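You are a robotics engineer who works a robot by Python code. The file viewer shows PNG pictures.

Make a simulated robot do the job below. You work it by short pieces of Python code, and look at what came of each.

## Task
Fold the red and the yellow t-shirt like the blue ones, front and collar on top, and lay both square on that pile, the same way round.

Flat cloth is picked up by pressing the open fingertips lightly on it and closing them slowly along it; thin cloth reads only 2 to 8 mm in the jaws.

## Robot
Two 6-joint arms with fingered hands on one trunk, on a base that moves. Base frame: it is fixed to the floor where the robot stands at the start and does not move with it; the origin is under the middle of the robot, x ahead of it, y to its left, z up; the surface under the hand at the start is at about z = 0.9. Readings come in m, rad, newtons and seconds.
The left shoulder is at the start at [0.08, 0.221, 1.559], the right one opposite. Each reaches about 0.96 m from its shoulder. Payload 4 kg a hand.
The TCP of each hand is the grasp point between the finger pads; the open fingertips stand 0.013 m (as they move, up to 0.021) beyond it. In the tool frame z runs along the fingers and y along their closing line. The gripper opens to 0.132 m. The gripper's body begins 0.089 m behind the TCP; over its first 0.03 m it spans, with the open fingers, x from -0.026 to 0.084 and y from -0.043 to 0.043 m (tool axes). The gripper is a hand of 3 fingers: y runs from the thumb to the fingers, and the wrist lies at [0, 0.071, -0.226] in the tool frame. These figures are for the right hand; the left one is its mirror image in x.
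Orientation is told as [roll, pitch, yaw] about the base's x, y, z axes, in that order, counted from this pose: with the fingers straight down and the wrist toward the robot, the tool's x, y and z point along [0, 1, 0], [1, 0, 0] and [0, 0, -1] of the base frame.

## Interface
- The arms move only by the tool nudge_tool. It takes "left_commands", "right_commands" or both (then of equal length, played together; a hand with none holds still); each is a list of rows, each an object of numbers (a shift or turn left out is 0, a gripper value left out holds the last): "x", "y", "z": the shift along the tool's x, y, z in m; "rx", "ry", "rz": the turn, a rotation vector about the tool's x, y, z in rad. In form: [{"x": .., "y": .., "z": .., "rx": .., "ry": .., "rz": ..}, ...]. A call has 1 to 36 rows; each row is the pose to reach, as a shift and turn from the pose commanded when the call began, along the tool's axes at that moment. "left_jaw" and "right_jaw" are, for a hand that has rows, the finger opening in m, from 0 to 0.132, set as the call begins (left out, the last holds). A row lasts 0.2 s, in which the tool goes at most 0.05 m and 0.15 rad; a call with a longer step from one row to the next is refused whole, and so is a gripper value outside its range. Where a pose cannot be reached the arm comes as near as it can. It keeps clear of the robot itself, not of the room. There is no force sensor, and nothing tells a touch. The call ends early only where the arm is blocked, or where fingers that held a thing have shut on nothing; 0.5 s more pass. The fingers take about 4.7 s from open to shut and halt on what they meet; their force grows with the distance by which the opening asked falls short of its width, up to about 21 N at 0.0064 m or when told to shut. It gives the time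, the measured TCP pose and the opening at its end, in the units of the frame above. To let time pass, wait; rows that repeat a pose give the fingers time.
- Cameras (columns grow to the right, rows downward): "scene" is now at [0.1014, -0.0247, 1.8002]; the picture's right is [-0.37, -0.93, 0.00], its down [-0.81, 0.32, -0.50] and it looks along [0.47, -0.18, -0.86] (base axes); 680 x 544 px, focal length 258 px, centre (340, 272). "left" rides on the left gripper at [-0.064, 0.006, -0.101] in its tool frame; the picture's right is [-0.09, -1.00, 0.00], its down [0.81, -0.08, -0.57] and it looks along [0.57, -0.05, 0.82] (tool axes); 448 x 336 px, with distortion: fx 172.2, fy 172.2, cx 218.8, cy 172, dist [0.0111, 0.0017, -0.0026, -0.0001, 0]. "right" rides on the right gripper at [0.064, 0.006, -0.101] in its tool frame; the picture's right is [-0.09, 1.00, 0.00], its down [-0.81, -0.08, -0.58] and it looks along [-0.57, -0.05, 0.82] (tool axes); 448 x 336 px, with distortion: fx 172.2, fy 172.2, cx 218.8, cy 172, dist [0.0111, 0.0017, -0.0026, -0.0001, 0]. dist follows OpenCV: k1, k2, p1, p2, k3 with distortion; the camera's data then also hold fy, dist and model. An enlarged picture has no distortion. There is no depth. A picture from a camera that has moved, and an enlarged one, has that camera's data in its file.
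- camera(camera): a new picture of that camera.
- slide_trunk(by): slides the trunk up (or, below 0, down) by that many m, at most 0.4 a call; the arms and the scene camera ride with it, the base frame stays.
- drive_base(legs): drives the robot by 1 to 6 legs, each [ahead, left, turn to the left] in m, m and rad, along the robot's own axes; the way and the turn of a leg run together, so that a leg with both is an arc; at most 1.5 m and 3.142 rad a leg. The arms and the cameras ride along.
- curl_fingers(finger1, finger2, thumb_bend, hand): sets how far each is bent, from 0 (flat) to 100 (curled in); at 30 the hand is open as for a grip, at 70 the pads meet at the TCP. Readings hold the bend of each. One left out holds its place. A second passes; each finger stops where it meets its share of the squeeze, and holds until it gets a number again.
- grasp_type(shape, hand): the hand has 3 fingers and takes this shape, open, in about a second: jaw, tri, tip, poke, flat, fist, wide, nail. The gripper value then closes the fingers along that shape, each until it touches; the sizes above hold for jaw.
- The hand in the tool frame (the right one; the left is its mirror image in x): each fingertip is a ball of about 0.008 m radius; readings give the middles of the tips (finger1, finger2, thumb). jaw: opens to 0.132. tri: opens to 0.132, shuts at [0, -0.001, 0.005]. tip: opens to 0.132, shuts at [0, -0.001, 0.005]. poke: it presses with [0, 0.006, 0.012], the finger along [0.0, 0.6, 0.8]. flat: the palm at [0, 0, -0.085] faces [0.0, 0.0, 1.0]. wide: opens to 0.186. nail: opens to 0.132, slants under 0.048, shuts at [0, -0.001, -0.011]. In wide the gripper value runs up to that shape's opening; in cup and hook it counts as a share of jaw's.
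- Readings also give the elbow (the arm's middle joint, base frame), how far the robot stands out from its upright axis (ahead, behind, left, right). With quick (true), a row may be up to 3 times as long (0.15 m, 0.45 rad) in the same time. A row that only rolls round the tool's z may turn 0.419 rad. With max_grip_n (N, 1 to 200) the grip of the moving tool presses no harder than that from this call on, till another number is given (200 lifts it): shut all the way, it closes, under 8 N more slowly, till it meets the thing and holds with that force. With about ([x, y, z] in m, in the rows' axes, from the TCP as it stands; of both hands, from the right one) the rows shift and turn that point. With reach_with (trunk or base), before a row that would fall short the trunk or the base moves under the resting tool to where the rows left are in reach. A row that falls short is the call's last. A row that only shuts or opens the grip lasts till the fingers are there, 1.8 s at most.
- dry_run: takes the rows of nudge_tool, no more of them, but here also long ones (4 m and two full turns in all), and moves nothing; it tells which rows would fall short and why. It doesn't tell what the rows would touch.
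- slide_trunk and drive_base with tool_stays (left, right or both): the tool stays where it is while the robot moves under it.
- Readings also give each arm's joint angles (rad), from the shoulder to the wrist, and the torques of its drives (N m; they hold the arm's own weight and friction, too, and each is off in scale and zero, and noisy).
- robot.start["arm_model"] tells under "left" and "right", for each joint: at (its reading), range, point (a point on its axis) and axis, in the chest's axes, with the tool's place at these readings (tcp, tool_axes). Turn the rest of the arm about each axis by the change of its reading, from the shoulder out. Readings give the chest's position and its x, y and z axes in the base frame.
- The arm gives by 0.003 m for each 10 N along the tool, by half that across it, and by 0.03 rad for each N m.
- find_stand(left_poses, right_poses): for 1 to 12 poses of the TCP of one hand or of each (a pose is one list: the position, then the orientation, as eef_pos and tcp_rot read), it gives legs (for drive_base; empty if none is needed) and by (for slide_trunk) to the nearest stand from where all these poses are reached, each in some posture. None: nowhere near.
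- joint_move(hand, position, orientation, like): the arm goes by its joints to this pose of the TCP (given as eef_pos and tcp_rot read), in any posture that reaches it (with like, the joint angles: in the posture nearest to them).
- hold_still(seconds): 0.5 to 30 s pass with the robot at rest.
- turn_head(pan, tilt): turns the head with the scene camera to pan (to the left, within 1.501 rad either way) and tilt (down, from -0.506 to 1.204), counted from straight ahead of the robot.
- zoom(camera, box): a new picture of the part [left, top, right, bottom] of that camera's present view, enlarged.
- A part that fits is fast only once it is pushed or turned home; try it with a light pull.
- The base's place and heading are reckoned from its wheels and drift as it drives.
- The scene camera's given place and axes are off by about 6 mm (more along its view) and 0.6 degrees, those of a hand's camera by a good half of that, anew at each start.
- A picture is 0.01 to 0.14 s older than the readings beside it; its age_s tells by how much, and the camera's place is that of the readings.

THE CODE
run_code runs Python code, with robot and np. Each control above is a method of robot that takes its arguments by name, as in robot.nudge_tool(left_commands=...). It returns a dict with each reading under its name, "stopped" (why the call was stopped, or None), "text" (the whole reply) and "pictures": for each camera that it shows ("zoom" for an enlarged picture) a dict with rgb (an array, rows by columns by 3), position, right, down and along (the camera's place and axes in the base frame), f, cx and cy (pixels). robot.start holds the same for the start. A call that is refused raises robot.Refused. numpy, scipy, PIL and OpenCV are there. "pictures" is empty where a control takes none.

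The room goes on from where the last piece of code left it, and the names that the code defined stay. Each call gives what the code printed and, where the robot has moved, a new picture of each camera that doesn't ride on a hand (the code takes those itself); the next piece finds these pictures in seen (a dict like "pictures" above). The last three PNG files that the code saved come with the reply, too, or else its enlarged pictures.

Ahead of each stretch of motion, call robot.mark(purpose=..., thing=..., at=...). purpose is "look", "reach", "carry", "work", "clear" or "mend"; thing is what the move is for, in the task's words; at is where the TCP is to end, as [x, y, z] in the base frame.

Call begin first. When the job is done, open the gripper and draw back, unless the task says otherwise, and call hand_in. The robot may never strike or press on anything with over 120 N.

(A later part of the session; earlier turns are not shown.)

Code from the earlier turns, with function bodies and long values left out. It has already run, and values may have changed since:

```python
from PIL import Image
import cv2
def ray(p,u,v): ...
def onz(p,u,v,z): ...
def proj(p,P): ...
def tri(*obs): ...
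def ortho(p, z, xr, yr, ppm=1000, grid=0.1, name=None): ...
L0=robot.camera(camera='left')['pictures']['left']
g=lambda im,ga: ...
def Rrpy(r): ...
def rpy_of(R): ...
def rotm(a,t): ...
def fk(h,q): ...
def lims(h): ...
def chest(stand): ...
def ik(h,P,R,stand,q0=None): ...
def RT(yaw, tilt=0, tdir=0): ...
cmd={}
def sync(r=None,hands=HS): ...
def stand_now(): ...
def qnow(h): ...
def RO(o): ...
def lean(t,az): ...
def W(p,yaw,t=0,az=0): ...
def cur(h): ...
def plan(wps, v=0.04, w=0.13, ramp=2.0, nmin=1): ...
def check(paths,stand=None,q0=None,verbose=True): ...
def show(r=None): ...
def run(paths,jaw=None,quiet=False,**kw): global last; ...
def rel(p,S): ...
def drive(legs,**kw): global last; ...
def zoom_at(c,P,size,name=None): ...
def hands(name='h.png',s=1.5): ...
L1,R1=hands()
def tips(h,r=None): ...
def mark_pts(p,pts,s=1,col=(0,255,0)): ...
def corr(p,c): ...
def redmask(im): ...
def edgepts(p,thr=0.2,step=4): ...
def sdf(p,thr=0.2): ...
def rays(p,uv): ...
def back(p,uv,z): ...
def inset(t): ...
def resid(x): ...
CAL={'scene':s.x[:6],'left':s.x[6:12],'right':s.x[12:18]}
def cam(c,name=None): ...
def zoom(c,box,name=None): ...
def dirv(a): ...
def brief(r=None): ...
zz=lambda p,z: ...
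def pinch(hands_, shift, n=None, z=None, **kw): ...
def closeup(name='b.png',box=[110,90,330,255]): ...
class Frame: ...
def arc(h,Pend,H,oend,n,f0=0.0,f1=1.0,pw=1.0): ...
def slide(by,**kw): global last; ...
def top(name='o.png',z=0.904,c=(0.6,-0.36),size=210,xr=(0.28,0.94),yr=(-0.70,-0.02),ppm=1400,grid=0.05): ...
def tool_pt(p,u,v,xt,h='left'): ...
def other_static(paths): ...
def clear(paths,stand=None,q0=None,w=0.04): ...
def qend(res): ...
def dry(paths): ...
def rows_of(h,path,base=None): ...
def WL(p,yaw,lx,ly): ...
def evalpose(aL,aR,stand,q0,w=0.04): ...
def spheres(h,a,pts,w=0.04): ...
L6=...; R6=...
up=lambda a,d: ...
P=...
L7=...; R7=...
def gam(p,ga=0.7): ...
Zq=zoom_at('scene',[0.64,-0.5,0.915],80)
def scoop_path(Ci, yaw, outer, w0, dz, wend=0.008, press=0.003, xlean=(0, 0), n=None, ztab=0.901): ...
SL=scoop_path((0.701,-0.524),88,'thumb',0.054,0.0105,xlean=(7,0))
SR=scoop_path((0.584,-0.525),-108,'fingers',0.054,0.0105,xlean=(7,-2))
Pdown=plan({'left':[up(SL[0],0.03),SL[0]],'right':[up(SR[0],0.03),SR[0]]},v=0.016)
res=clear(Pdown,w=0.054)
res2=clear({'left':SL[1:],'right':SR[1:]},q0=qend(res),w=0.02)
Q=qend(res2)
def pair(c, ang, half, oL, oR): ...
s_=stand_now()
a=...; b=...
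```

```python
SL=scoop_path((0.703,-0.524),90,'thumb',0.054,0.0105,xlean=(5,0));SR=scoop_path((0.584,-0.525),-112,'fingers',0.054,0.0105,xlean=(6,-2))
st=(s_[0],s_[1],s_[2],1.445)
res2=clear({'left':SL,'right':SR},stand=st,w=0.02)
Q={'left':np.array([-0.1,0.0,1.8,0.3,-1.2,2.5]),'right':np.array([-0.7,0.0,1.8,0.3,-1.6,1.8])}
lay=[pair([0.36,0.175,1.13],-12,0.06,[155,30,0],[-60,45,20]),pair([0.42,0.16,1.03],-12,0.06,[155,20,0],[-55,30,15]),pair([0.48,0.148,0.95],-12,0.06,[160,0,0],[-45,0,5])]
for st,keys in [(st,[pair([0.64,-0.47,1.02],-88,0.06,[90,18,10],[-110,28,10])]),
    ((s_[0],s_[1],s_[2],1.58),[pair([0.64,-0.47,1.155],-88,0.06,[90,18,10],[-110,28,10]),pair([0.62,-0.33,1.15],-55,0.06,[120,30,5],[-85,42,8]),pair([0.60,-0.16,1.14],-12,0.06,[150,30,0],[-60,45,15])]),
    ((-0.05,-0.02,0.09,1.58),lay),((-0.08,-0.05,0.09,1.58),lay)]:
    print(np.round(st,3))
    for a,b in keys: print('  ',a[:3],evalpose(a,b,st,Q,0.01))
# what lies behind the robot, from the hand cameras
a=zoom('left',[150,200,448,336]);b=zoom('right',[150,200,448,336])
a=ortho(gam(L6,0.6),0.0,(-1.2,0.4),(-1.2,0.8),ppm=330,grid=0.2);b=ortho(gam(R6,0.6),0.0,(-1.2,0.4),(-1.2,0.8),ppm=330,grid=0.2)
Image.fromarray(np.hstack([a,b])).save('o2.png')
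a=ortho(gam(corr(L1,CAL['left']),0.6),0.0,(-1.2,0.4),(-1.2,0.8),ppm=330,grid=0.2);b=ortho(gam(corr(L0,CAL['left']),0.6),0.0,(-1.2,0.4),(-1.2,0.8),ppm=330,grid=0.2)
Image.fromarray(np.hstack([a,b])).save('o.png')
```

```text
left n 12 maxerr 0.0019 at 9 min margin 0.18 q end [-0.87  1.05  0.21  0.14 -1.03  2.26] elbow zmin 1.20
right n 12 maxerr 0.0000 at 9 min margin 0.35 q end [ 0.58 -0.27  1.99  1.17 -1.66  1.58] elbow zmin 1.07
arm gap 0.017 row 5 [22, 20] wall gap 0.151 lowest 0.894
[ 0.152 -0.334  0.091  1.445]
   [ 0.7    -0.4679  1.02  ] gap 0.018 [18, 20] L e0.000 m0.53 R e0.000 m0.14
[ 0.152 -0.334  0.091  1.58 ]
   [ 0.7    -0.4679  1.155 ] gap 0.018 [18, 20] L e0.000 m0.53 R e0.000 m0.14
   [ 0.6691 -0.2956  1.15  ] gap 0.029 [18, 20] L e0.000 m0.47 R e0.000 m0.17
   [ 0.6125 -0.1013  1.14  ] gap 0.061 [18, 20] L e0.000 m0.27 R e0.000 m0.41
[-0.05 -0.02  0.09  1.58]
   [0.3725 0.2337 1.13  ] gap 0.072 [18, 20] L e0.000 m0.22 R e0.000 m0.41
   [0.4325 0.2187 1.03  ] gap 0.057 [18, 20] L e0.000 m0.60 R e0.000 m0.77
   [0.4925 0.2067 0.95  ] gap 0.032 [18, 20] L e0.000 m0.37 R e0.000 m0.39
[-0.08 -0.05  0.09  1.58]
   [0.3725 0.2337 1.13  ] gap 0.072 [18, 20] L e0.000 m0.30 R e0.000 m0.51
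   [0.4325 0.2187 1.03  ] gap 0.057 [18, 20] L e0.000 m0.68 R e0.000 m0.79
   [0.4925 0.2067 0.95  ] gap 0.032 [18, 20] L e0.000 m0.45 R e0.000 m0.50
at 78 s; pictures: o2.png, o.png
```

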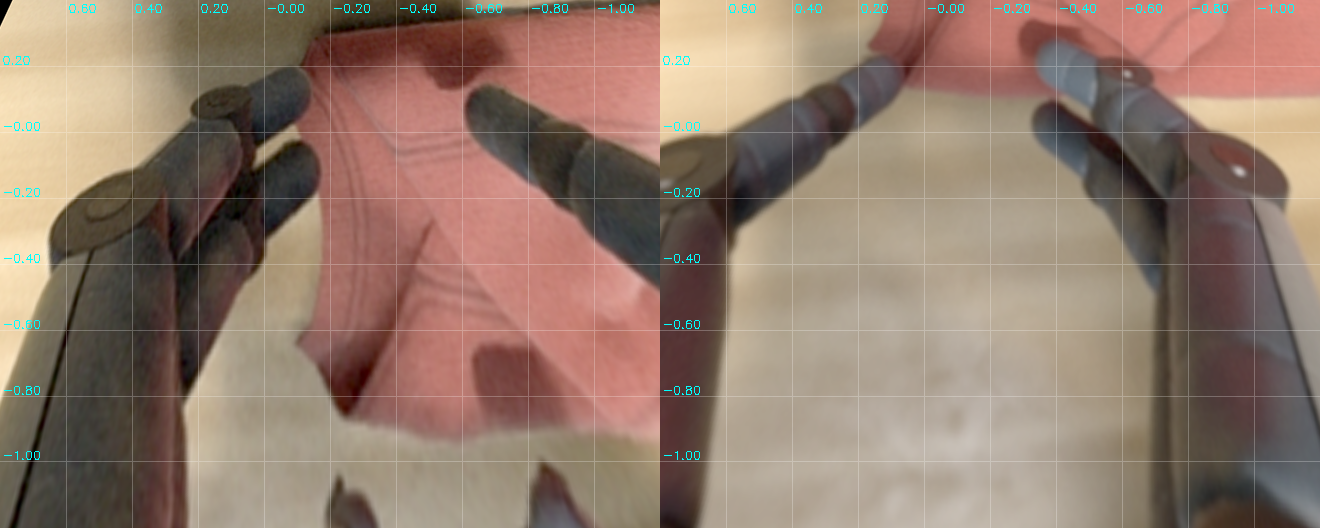

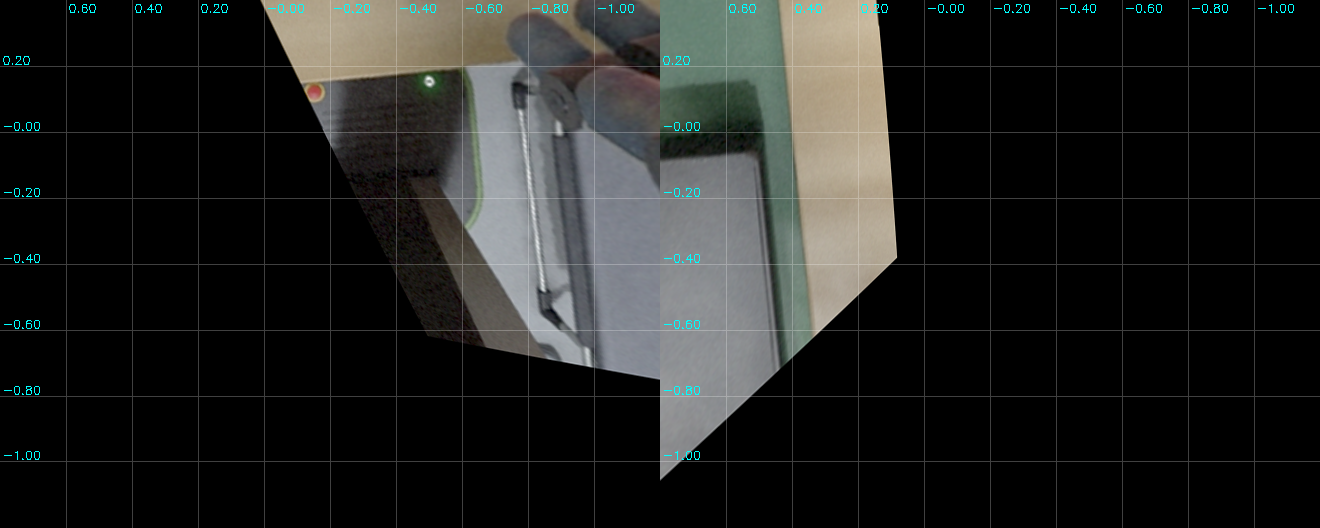

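```python
SL=scoop_path((0.703,-0.524),90,'thumb',0.054,0.0105,wend=0.012,xlean=(6,0));SR=scoop_path((0.584,-0.525),-112,'fingers',0.054,0.0105,wend=0.012,xlean=(6,-2))
res2=clear({'left':SL,'right':SR},stand=(s_[0],s_[1],s_[2],1.448),w=0.02)
robot.mark(purpose='reach',thing='folded red t-shirt',at=SL[0][:3].tolist())
slide(-0.03)
Pdown=plan({'left':[up(SL[0],0.026),SL[0]],'right':[up(SR[0],0.026),SR[0]]},v=0.014)
res=clear(Pdown,w=0.054)
if dry({h:np.vstack([Pdown[h],S_[1:]]) for h,S_ in (('left',SL),('right',SR))}):
    run(Pdown,jaw=0.054);brief();a,b=closeup(box=[90,70,350,265])
```

```text
left n 11 maxerr 0.0000 at 1 min margin 0.48 q end [-0.86  0.9   0.51  0.18 -1.13  2.25] elbow zmin 1.20
right n 11 maxerr 0.0000 at 1 min margin 0.36 q end [ 0.54 -0.28  2.02  1.1  -1.64  1.61] elbow zmin 1.08
arm gap 0.015 row 5 [22, 20] wall gap 0.153 lowest 0.895
left [ 0.71   -0.5844  0.9456] err [0. 0. 0.] [0. 0. 0.] w 0.0502 q [-0.794, 0.651, 0.0, 1.004, 0.513, -1.033, 2.19] tq [0.71, 18.98, 1.05, 6.72, 0.28, 0.63, -0.05]
right [ 0.5784 -0.5891  0.9448] err [0. 0. 0.] [0. 0. 0.] w 0.0497 q [0.443, -0.25, 0.0, 2.197, 0.721, -1.831, 1.396] tq [-1.64, 4.98, -0.89, 6.78, 0.66, 0.38, 0.03]
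t 79.2 stopped None base [0.1522, -0.3341, 0.091] chest [0.1553, -0.3353, 1.4484]
left n 7 maxerr 0.0000 at 1 min margin 0.74 q end [-0.82  0.76  0.77  0.38 -1.11  2.16] elbow zmin 1.18
right n 7 maxerr 0.0000 at 3 min margin 0.19 q end [ 0.45 -0.27  2.1   0.86 -1.65  1.71] elbow zmin 1.08
arm gap 0.014 row 1 [22, 20] wall gap 0.151 lowest 0.897
every row is in reach
left [ 0.7025 -0.5602  0.9192] err [-0.     -0.0009  0.0035] [-0.007 -0.001 -0.003] w 0.0535 q [-0.815, 0.744, 0.0, 0.801, 0.386, -1.121, 2.164] tq [0.97, 15.68, 0.46, 3.97, -0.3, 0.56, -0.18]
right [ 0.5709 -0.5585  0.9197] err [ 0.0006 -0.0009  0.004 ] [-0.007  0.001  0.002] w 0.0535 q [0.45, -0.274, 0.0, 2.112, 0.848, -1.653, 1.703] tq [-2.35, 0.42, -1.1, 2.18, 0.31, -0.41, 0.26]
t 81.1 stopped None base [0.1521, -0.3342, 0.091] chest [0.1534, -0.3348, 1.4487]
left z 0.9192 cmd 0.9157 w 0.0535 tips [[-0.012, 0.0352, 0.005], [0.0125, 0.0351, 0.0054], [-0.0002, -0.0346, 0.0029]] tq [0.97, 15.68, 0.46, 3.97, -0.3, 0.56, -0.18]
right z 0.9197 cmd 0.9157 w 0.0535 tips [[0.0118, 0.035, 0.0055], [-0.0125, 0.034, 0.004], [-0.0003, -0.0366, 0.0046]] tq [-2.35, 0.42, -1.1, 2.18, 0.31, -0.41, 0.26]
at 81 s; pictures: scene, b.png
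```

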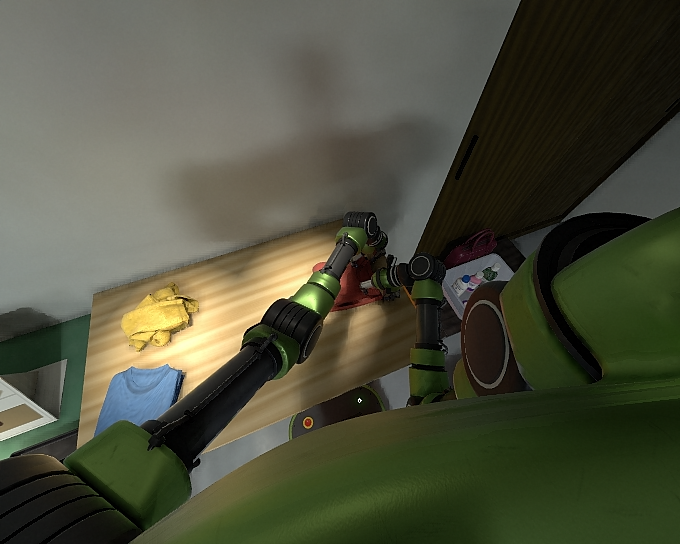

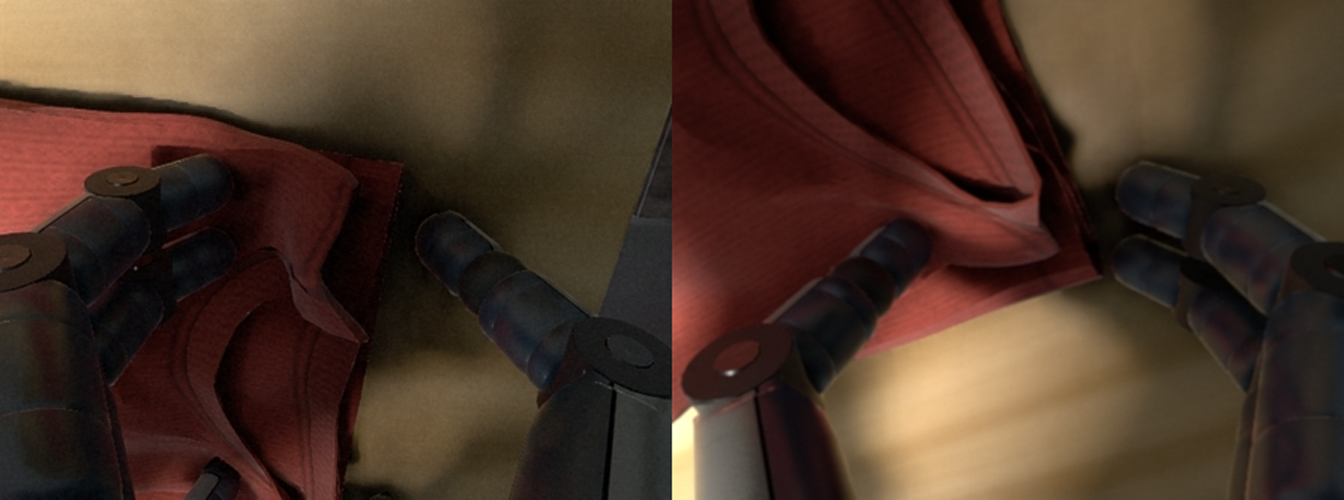

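```python
run({'left':SL[1:],'right':SR[1:]},jaw=0.0);brief();a,b=closeup(box=[90,70,350,265]);hands();
```

```text
left [ 0.702 -0.541  0.92 ] err [-0.0005 -0.0023  0.0046] [-0.002 -0.002 -0.001] w 0.0022 q [-0.859, 0.888, 0.0, 0.536, 0.176, -1.14, 2.251] tq [0.95, 16.57, 1.26, 3.5, -0.24, 0.19, 0.11]
right [ 0.5767 -0.5428  0.9255] err [-0.0013 -0.0044  0.0101] [-0.031  0.011 -0.001] w 0.0091 q [0.536, -0.274, 0.0, 2.053, 1.066, -1.66, 1.634] tq [-3.56, -3.1, -0.72, -1.64, 0.23, -0.17, 0.19]
t 83.9 stopped None base [0.1521, -0.3341, 0.091] chest [0.1516, -0.3357, 1.4485]
left z 0.9200 cmd 0.9154 w 0.0022 tips [[-0.0119, 0.0092, 0.0065], [0.0119, 0.0117, 0.0074], [0.0002, -0.0153, 0.0048]] tq [0.95, 16.57, 1.26, 3.5, -0.24, 0.19, 0.11]
right z 0.9255 cmd 0.9154 w 0.0091 tips [[0.0127, 0.0105, 0.0065], [-0.0126, 0.039, 0.0024], [0.0002, -0.0068, 0.0056]] tq [-3.56, -3.1, -0.72, -1.64, 0.23, -0.17, 0.19]
at 84 s; pictures: scene, b.png, h.png
```

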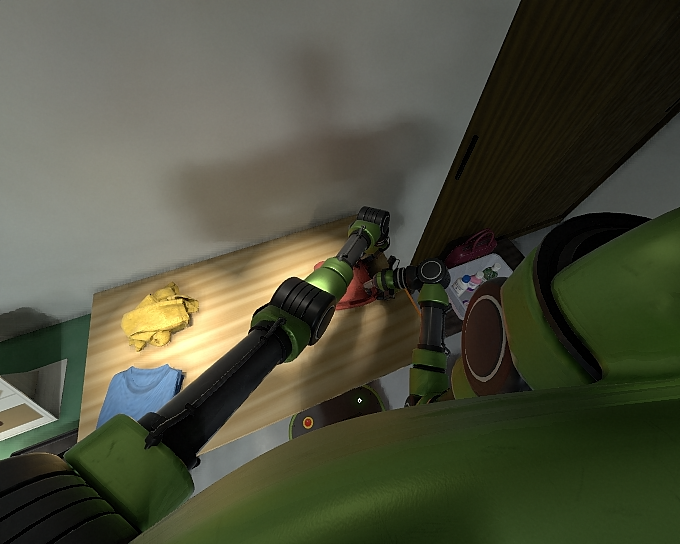

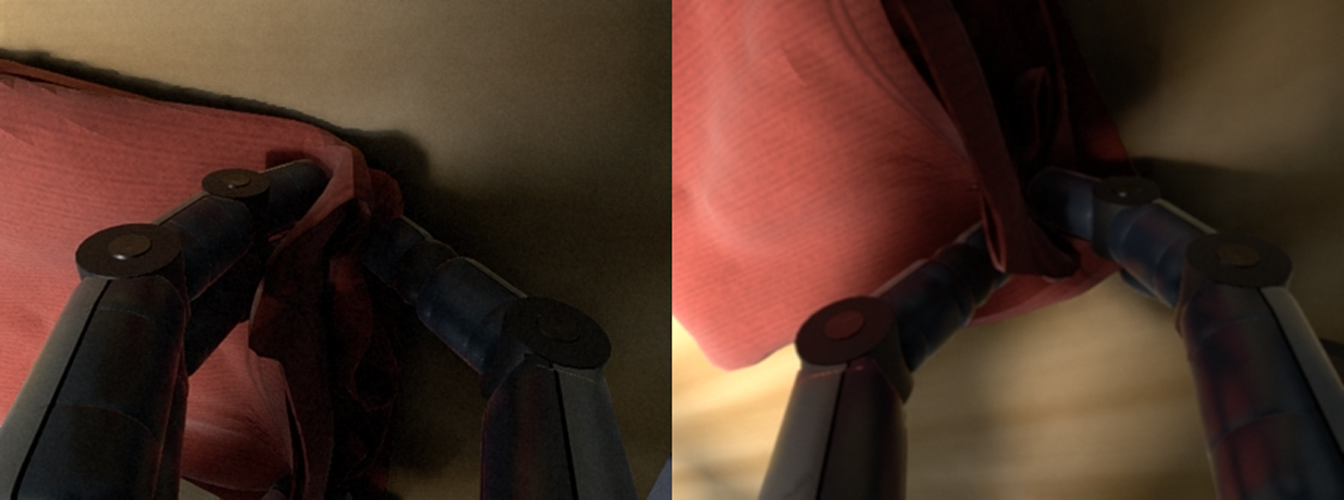

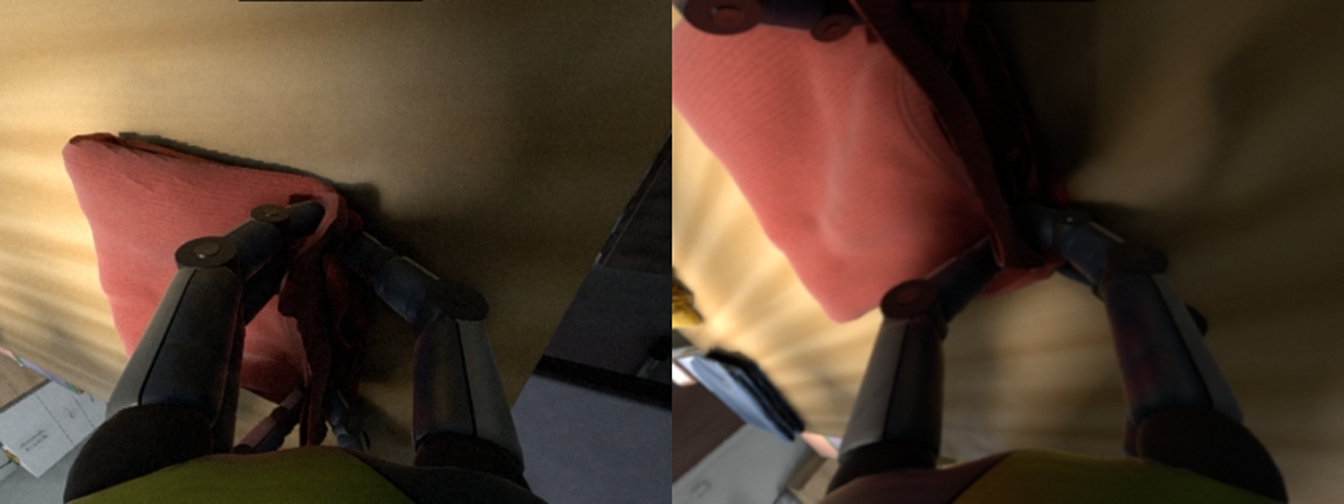

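```python
SR=scoop_path((0.583,-0.524),-116,'fingers',0.058,0.0075,wend=0.012,press=0.002,ztab=0.902,xlean=(1.5,-0.7))
robot.mark(purpose='mend',thing='folded red t-shirt, grip of all layers',at=SR[0][:3].tolist())
mid=(cur('right')+SR[0])/2;mid[2]=0.927
Pd=plan({'right':[mid,up(SR[0],0.008),SR[0]]},v=0.006,nmin=11,ramp=1)
clear({'right':np.vstack([Pd['right'],SR])},w=0.03)
if dry({'right':np.vstack([Pd['right'],SR[1:]])}):
    run(Pd,jaw=0.058);brief();a,b=closeup(box=[90,70,350,265])
    print(tips('right'))
```

```text
left n 23 maxerr 0.0000 at 0 min margin 0.48 q end [-0.86  0.9   0.51  0.18 -1.13  2.25] elbow zmin 1.24
right n 23 maxerr 0.0000 at 15 min margin 0.33 q end [ 0.46 -0.26  2.06  0.96 -1.61  1.79] elbow zmin 1.08
arm gap 0.005 row 17 [22, 20] wall gap 0.154 lowest 0.895
every row is in reach
left [ 0.7028 -0.5397  0.9189] err [ 0.0003 -0.001   0.0035] [ 0.005  0.    -0.002] w 0.0029 q [-0.86, 0.89, 0.0, 0.532, 0.171, -1.143, 2.255] tq [0.73, 17.4, 1.07, 4.84, 0.25, 0.8, -0.05]
right [ 0.5667 -0.5578  0.9185] err [ 0.0002 -0.0004  0.0023] [-0.003 -0.003 -0.   ] w 0.0586 q [0.415, -0.253, 0.0, 2.112, 0.791, -1.658, 1.84] tq [-1.78, 3.72, -0.8, 4.98, 0.48, 0.28, 0.03]
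t 86.7 stopped None base [0.1521, -0.3342, 0.091] chest [0.1541, -0.3349, 1.4485]
left z 0.9189 cmd 0.9154 w 0.0029 tips [[-0.0121, 0.0083, 0.0059], [0.011, 0.0095, 0.0055], [-0.0006, -0.0121, 0.0026]] tq [0.73, 17.4, 1.07, 4.84, 0.25, 0.8, -0.05]
right z 0.9185 cmd 0.9162 w 0.0586 tips [[0.0117, 0.0373, 0.0049], [-0.0121, 0.0367, 0.0039], [-0.0003, -0.0378, 0.0044]] tq [-1.78, 3.72, -0.8, 4.98, 0.48, 0.28, 0.03]
[[ 0.5613 -0.596   0.9103]
 [ 0.5402 -0.585   0.9105]
 [ 0.5832 -0.5235  0.9179]]
at 87 s; pictures: scene, b.png
```

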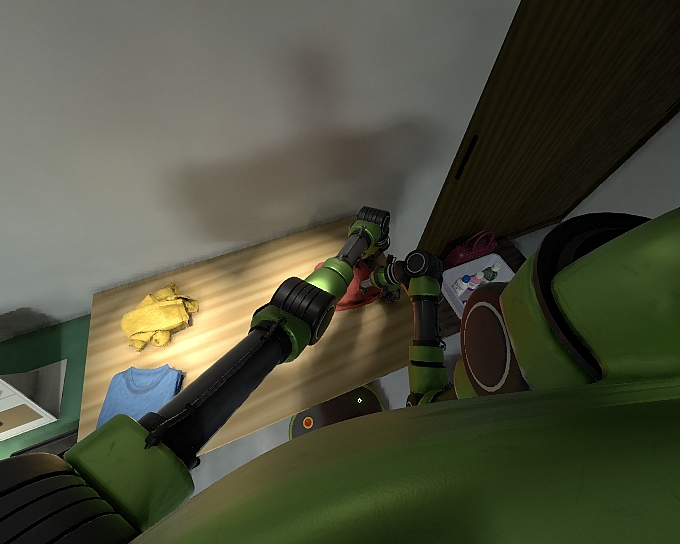

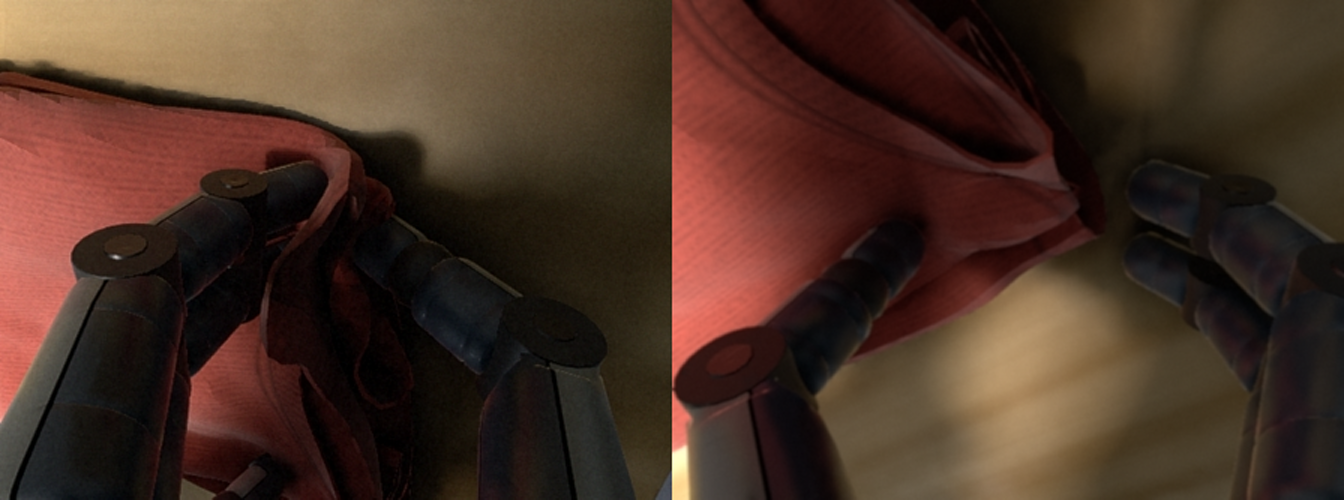

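```python
run({'right':SR[1:]},jaw=0.0);brief();a,b=closeup(box=[90,70,350,265]);hands();
```

```text
left [ 0.7029 -0.5398  0.9189] err [ 0.0004 -0.0011  0.0035] [ 0.005  0.    -0.002] w 0.0029 q [-0.859, 0.89, 0.0, 0.531, 0.171, -1.141, 2.255] tq [0.39, 17.16, 1.04, 4.66, 0.27, 0.94, -0.06]
right [ 0.5769 -0.5382  0.9177] err [ 0.0005 -0.001   0.0016] [-0.004 -0.002  0.001] w 0.0019 q [0.461, -0.262, 0.0, 2.061, 0.96, -1.613, 1.778] tq [-1.4, 3.11, -0.28, 6.0, 0.79, 0.23, 0.03]
t 91.6 stopped None base [0.1521, -0.3341, 0.091] chest [0.154, -0.3351, 1.4484]
left z 0.9189 cmd 0.9154 w 0.0029 tips [[-0.0121, 0.0083, 0.0059], [0.011, 0.0095, 0.0055], [-0.0006, -0.0121, 0.0026]] tq [0.39, 17.16, 1.04, 4.66, 0.27, 0.94, -0.06]
right z 0.9177 cmd 0.9161 w 0.0019 tips [[0.0115, 0.0076, 0.0074], [-0.0114, 0.0089, 0.0063], [-0.0003, -0.0168, 0.0055]] tq [-1.4, 3.11, -0.28, 6.0, 0.79, 0.23, 0.03]
at 92 s; pictures: scene, b.png, h.png
```

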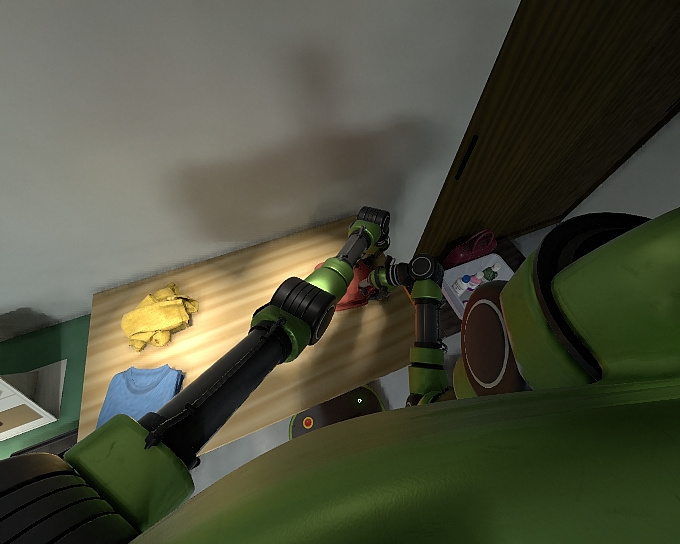

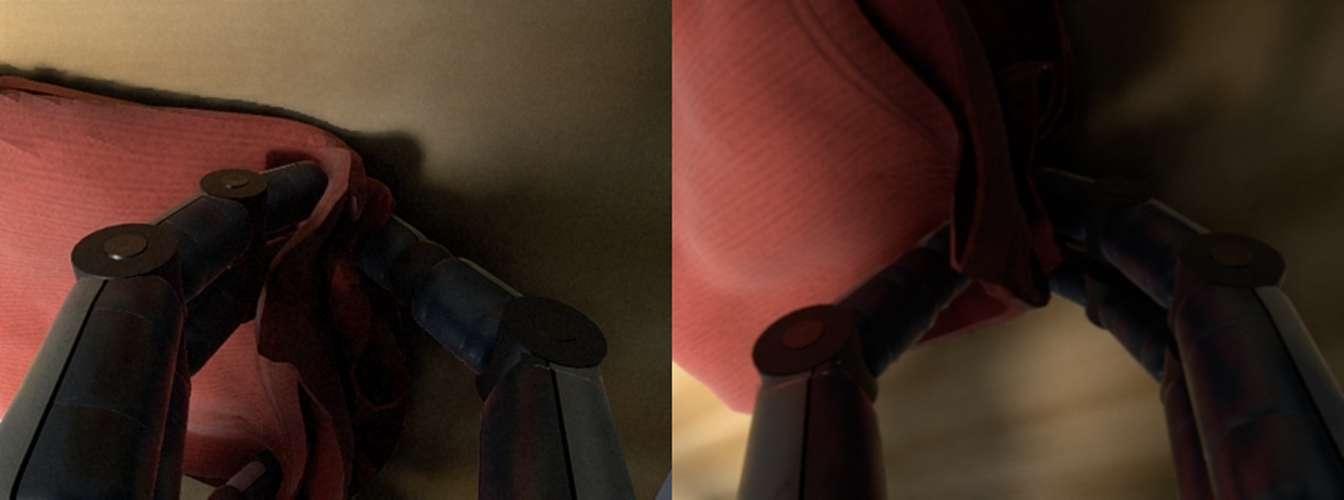

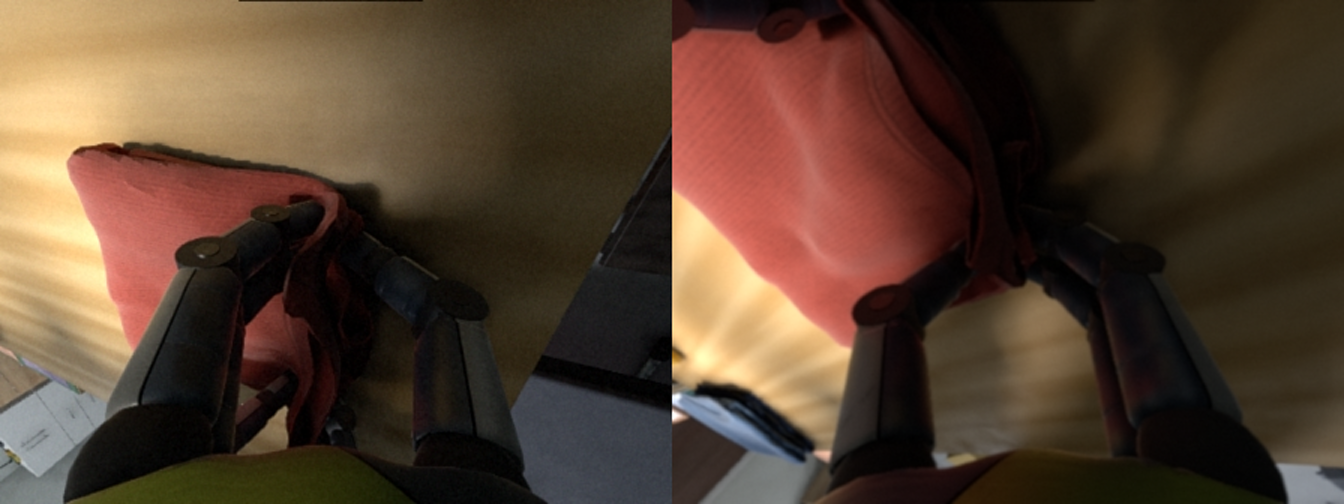

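```python
robot.mark(purpose='carry',thing='folded red t-shirt',at=[0.49,0.21,0.95])
a1,b1=pair([0.640,-0.528,0.96],-90,0.063,[90,10,14],[-115,14,10]);a2,b2=pair([0.640,-0.485,1.015],-89,0.063,[92,18,8],[-113,26,8])
P=plan({'left':[a1,a2],'right':[b1,b2]},v=0.025)
clear(P,w=0.01)
if dry(P):
    run(P);brief();L8,R8=hands();Zq=zoom_at('scene',[0.64,-0.47,0.95],100);Image.fromarray(g(Zq['rgb'],0.7)).save('a.png')
    Image.fromarray(g(np.array(Image.open('h.png')),0.6)).save('h.png')
```

```text
left n 7 maxerr 0.0000 at 5 min margin 0.59 q end [-0.77  0.49  1.5   0.25 -1.4   2.2 ] elbow zmin 1.14
right n 7 maxerr 0.0000 at 6 min margin 0.15 q end [ 0.24 -0.42  2.42  0.88 -1.38  1.79] elbow zmin 1.08
arm gap 0.008 row 0 [22, 20] wall gap 0.154 lowest 0.905
every row is in reach
left [ 0.7039 -0.4835  1.0144] err [ 0.0009  0.0004 -0.0006] [-0.002  0.001 -0.003] w 0.0029 q [-0.768, 0.476, 0.0, 1.511, 0.251, -1.395, 2.201] tq [0.3, 15.99, 0.51, 6.94, -0.06, 0.88, -0.08]
right [ 0.5779 -0.4862  1.0149] err [ 0.0009 -0.0001 -0.0001] [ 0.002 -0.003 -0.004] w 0.0029 q [0.246, -0.436, 0.0, 2.421, 0.885, -1.37, 1.777] tq [-1.07, 1.1, -0.75, 7.5, 0.91, 0.52, -0.07]
t 94.4 stopped None base [0.1521, -0.3341, 0.091] chest [0.1555, -0.3352, 1.4484]
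left z 1.0144 cmd 1.0150 w 0.0029 tips [[-0.0121, 0.0083, 0.0059], [0.0121, 0.0085, 0.0064], [-0.0006, -0.0121, 0.0026]] tq [0.3, 15.99, 0.51, 6.94, -0.06, 0.88, -0.08]
right z 1.0149 cmd 1.0150 w 0.0029 tips [[0.0122, 0.0068, 0.0061], [-0.0114, 0.004, 0.0052], [-0.0009, -0.0149, 0.0044]] tq [-1.07, 1.1, -0.75, 7.5, 0.91, 0.52, -0.07]
at 95 s; pictures: scene, a.png, h.png
```

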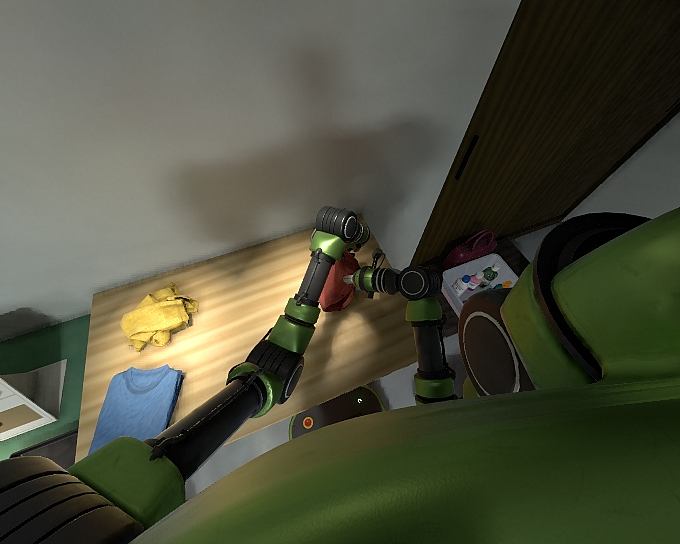

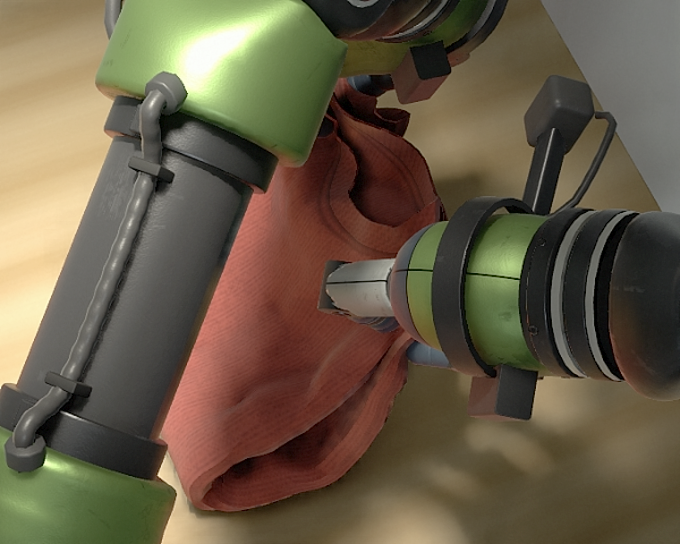

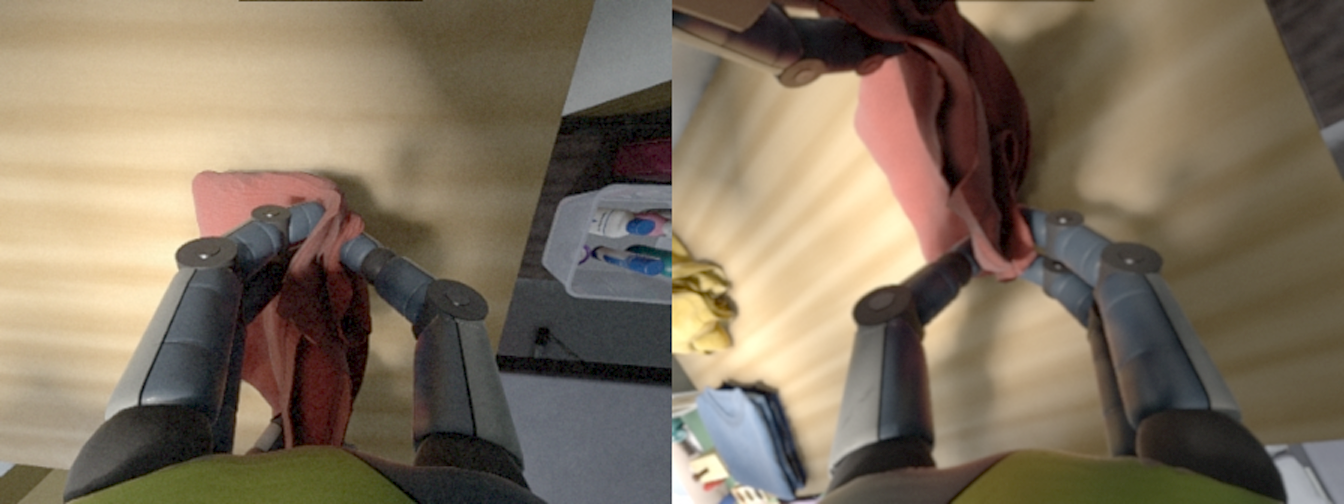

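```python
slide(0.13)
def to_now(a,S):
    # pose that, ridden along by the base, becomes a at stand S
    n=stand_now();d=n[2]-S[2];R=rotm(np.array([0,0,1.]),d)
    p=R@(a[:3]-[S[0],S[1],0])+[n[0],n[1],0];l=R[:2,:2]@a[4:]
    return np.r_[p,a[3]+np.degrees(d),l]
def leg_to(S):
    n=stand_now();dth=S[2]-n[2];d=rotm(np.array([0,0,1.]),-(n[2]+dth/2))@np.array([S[0]-n[0],S[1]-n[1],0])
    k=1 if abs(dth)<1e-4 else (dth/2)/np.sin(dth/2)
    return [float(d[0]*k),float(d[1]*k),float(dth)]
S3=(-0.04,-0.03,0.091,1.578)
a3,b3=pair([0.355,0.176,1.15],-12,0.063,[157,26,-3],[-55,40,12])
a1,b1=pair([0.62,-0.33,1.155],-52,0.063,[123,26,3],[-85,40,10])
P=plan({'left':[a1,to_now(a3,S3)],'right':[b1,to_now(b3,S3)]},v=0.035,w=0.09,ramp=3)
clear(P,w=0.01)
if dry(P):
    run(P);brief();L8,R8=hands();Image.fromarray(g(np.array(Image.open('h.png')),0.7)).save('h.png')
    Zq=zoom_at('scene',(cmd['left'][0]+cmd['right'][0])/2-[0,0,0.08],130);Image.fromarray(g(Zq['rgb'],0.7)).save('a.png')
```

```text
left [ 0.7035 -0.4835  1.1435] err [0. 0. 0.] [0. 0. 0.] w 0.0029 q [-0.768, 0.476, 0.0, 1.51, 0.251, -1.393, 2.201] tq [0.32, 17.04, 0.58, 6.83, 0.03, 0.62, 0.08]
right [ 0.5778 -0.4864  1.1441] err [0. 0. 0.] [0. 0. 0.] w 0.0029 q [0.248, -0.436, 0.0, 2.419, 0.885, -1.37, 1.775] tq [-1.69, 1.84, -0.66, 7.75, 0.82, 0.49, 0.04]
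t 100.4 stopped None base [0.1521, -0.3341, 0.091] chest [0.1552, -0.335, 1.5781]
left n 17 maxerr 0.0000 at 7 min margin 0.15 q end [ 0.3  -0.42  2.41  0.73 -1.09  2.27] elbow zmin 1.20
right n 17 maxerr 0.0000 at 14 min margin 0.13 q end [-0.88 -0.12  2.2   0.26 -1.34  1.72] elbow zmin 1.20
arm gap 0.023 row 0 [18, 20] wall gap 0.171 lowest 1.124
every row is in reach
left [ 0.5598 -0.067   1.1501] err [-0.0004 -0.0005  0.0001] [ 0.001  0.002 -0.002] w 0.0024 q [0.302, -0.438, 0.0, 2.417, 0.733, -1.084, 2.262] tq [0.0, -0.66, 0.67, 6.67, 0.37, 0.93, 0.01]
right [ 0.5331 -0.1881  1.1494] err [-0.0009  0.0016 -0.0006] [-0.003 -0.004 -0.001] w 0.0029 q [-0.895, -0.129, 0.0, 2.201, 0.246, -1.323, 1.724] tq [-1.3, 7.58, -0.64, 7.56, 0.3, 0.82, -0.06]
t 105.6 stopped None base [0.1521, -0.3341, 0.091] chest [0.1542, -0.333, 1.578]
left z 1.1501 cmd 1.1500 w 0.0024 tips [[-0.0121, 0.0083, 0.0059], [0.0121, 0.0085, 0.0064], [-0.0002, -0.0121, 0.0027]] tq [0.0, -0.66, 0.67, 6.67, 0.37, 0.93, 0.01]
right z 1.1494 cmd 1.1500 w 0.0029 tips [[0.0122, 0.0068, 0.0061], [-0.0114, 0.004, 0.0052], [-0.0009, -0.0149, 0.0044]] tq [-1.3, 7.58, -0.64, 7.56, 0.3, 0.82, -0.06]
at 106 s; pictures: scene, h.png, a.png
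```

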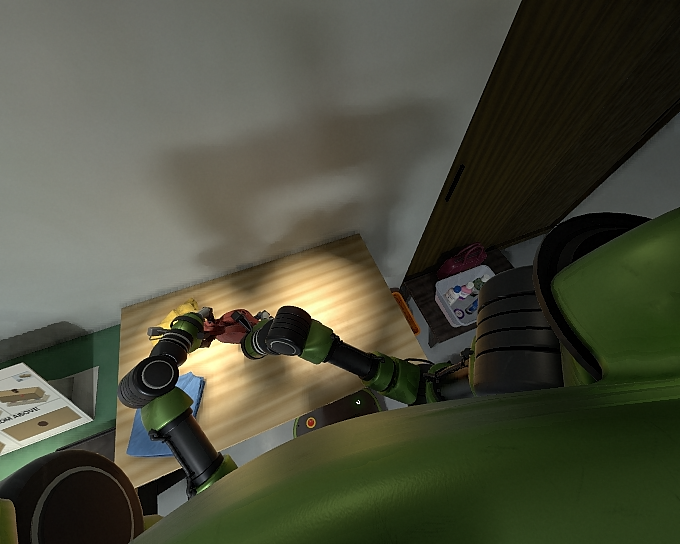

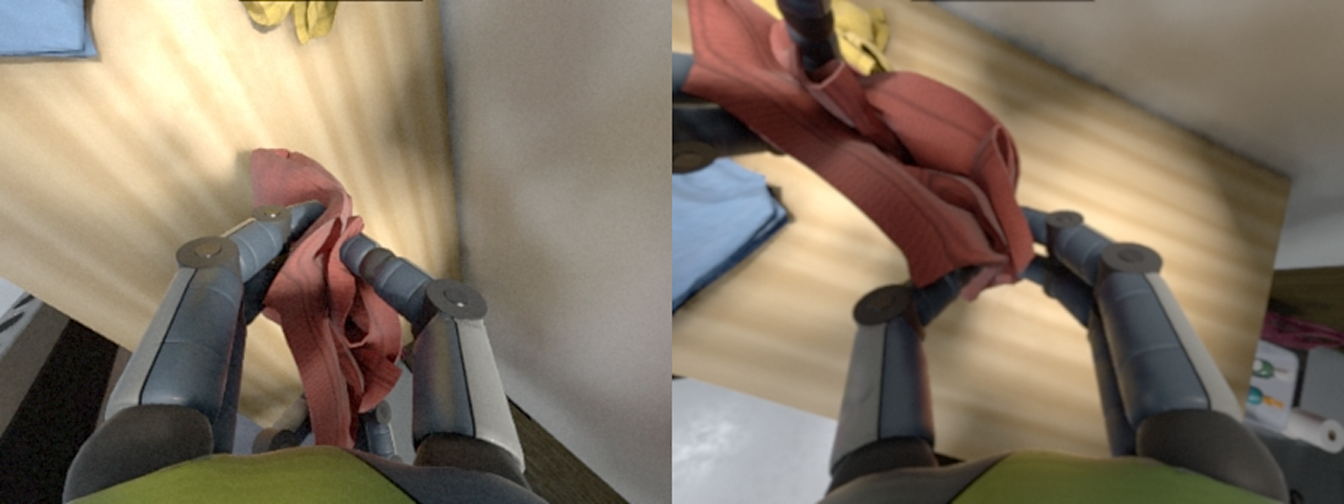

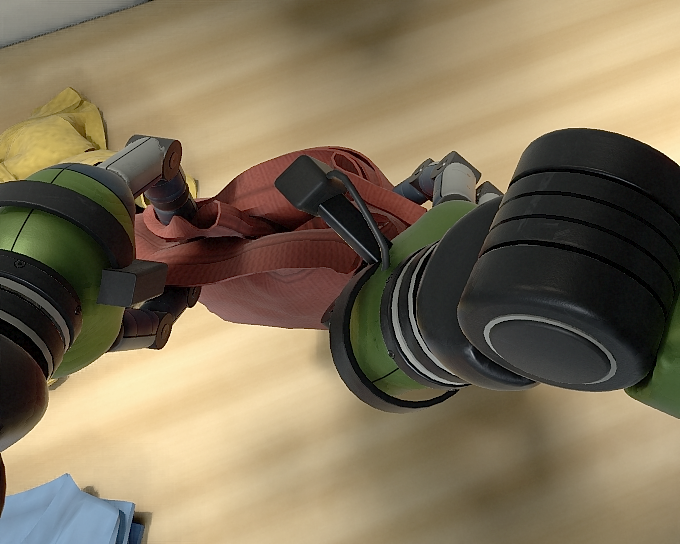

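```python
print(leg_to(S3));drive([leg_to(S3)])
L8,R8=hands();Image.fromarray(g(np.array(Image.open('h.png')),0.7)).save('h.png')
Zq=zoom_at('scene',[0.42,0.16,0.95],150);Image.fromarray(g(Zq['rgb'],0.7)).save('a.png')
a=ortho(gam(L8),0.922,(0.22,0.62),(-0.04,0.36),ppm=1600,grid=0.05);b=ortho(gam(R8),0.922,(0.22,0.62),(-0.04,0.36),ppm=1600,grid=0.05)
Image.fromarray(np.hstack([a,b])).save('o2.png')
```

```text
[-0.1636702363632151, 0.3202987257683198, 0.0]
left [0.3691 0.2404 1.15  ] err [0. 0. 0.] [0. 0. 0.] w 0.0024 q [0.302, -0.438, 0.0, 2.417, 0.733, -1.084, 2.262] tq [0.29, 0.47, 0.86, 7.2, 0.49, 0.88, 0.09]
right [0.3421 0.1195 1.1496] err [0. 0. 0.] [0. 0. 0.] w 0.0029 q [-0.895, -0.129, 0.0, 2.201, 0.246, -1.323, 1.724] tq [-2.03, 7.25, -0.94, 7.79, 0.24, 0.85, -0.11]
t 108.8 stopped None base [-0.0394, -0.024, 0.078] chest [-0.0377, -0.0236, 1.578]
at 109 s; pictures: scene, h.png, a.png, o2.png
```

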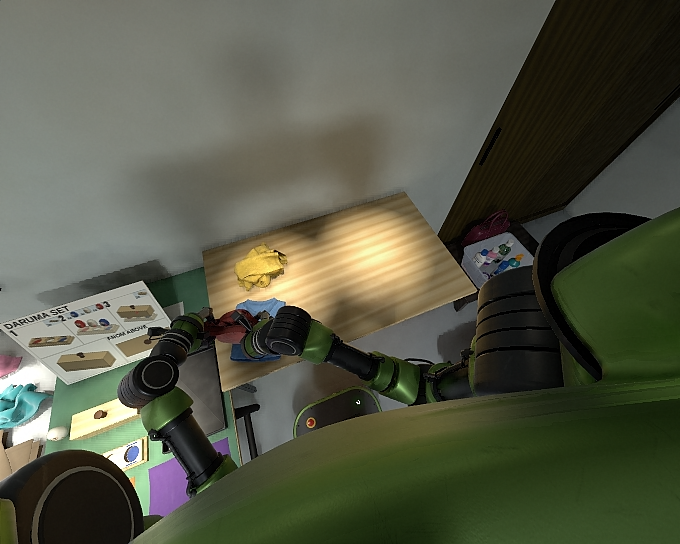

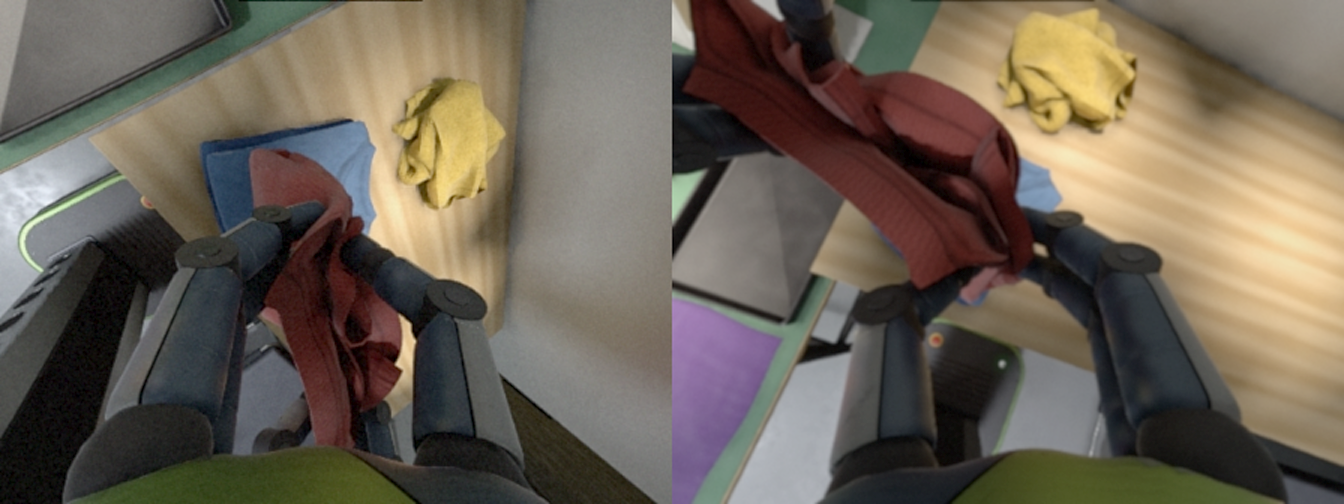

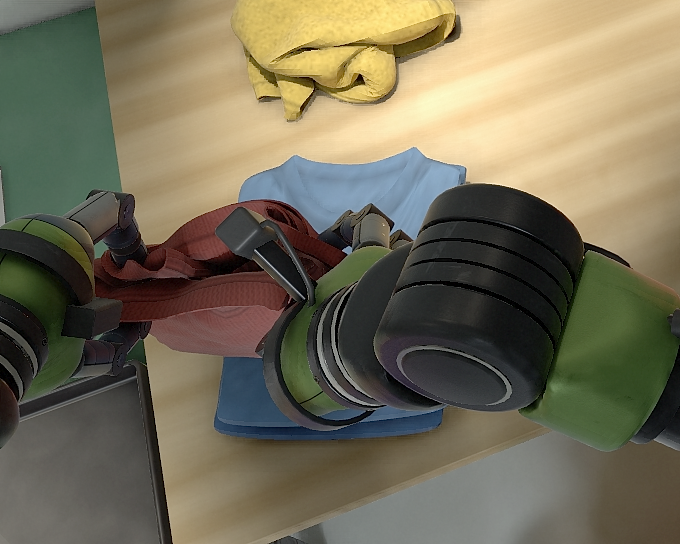

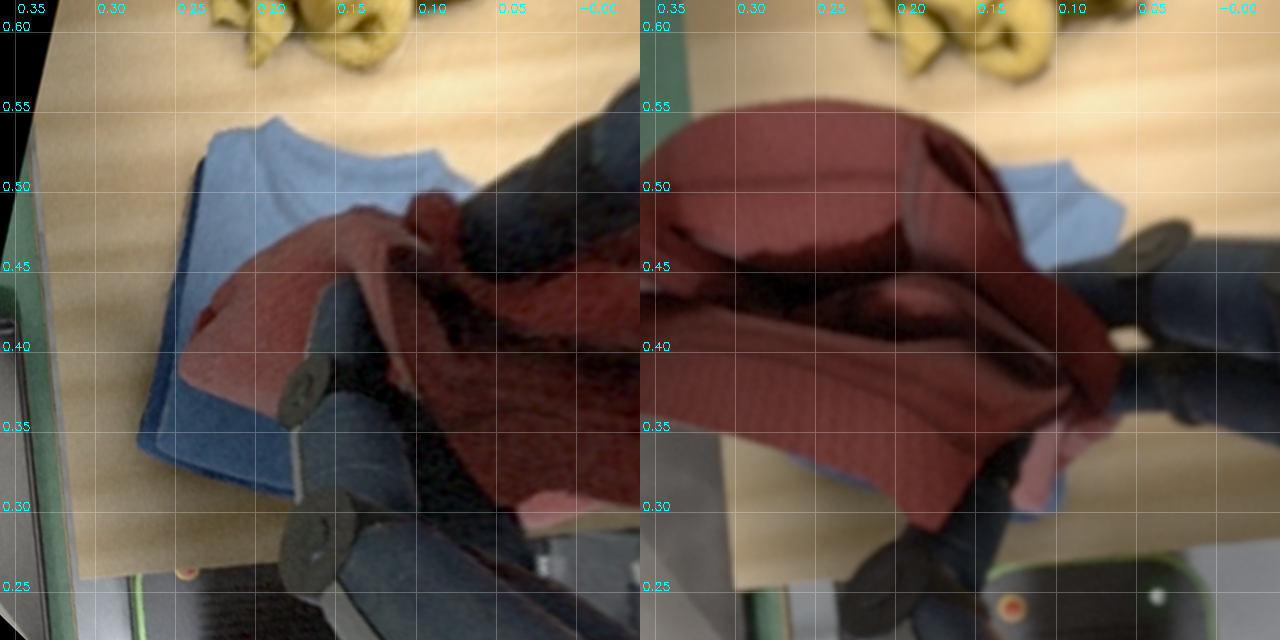

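```python
def inv_ortho(p,x,y,z): return (p,*proj(p,[x,y,z]))
A_=tri((Zq,295,155),inv_ortho(L8,0.5465,0.187,0.922));B_=tri((Zq,414,147),inv_ortho(L8,0.526,0.088,0.922),inv_ortho(R8,0.519,0.092,0.922))
C_=tri((Zq,217,420),inv_ortho(L8,0.342,0.2625,0.922));D_=tri((Zq,466,167),inv_ortho(R8,0.489,0.057,0.922))
for x in (A_,B_,C_,D_):print(x)
ortho(Zq,0.925,(0.22,0.62),(-0.04,0.36),ppm=2000,grid=0.02,name='o.png')
a=zoom_at('left',[0.45,0.24,0.92],170);Image.fromarray(cv2.resize(g(a['rgb'],0.8),None,fx=2,fy=2)).save('b.png')
```

```text
(array([0.5418, 0.1896, 0.9289]), [0.0003852854345717726, 0.0003852854345719718])
(array([0.52  , 0.0928, 0.9279]), [0.001550553659586032, 0.002405566260168686, 0.0038966469025425317])
(array([0.3413, 0.2646, 0.9335]), [0.0009707720728856003, 0.0009707720728855348])
(array([0.4944, 0.0558, 0.9168]), [0.0024542372284302324, 0.002454237228430364])
at 109 s; pictures: o.png, b.png
```

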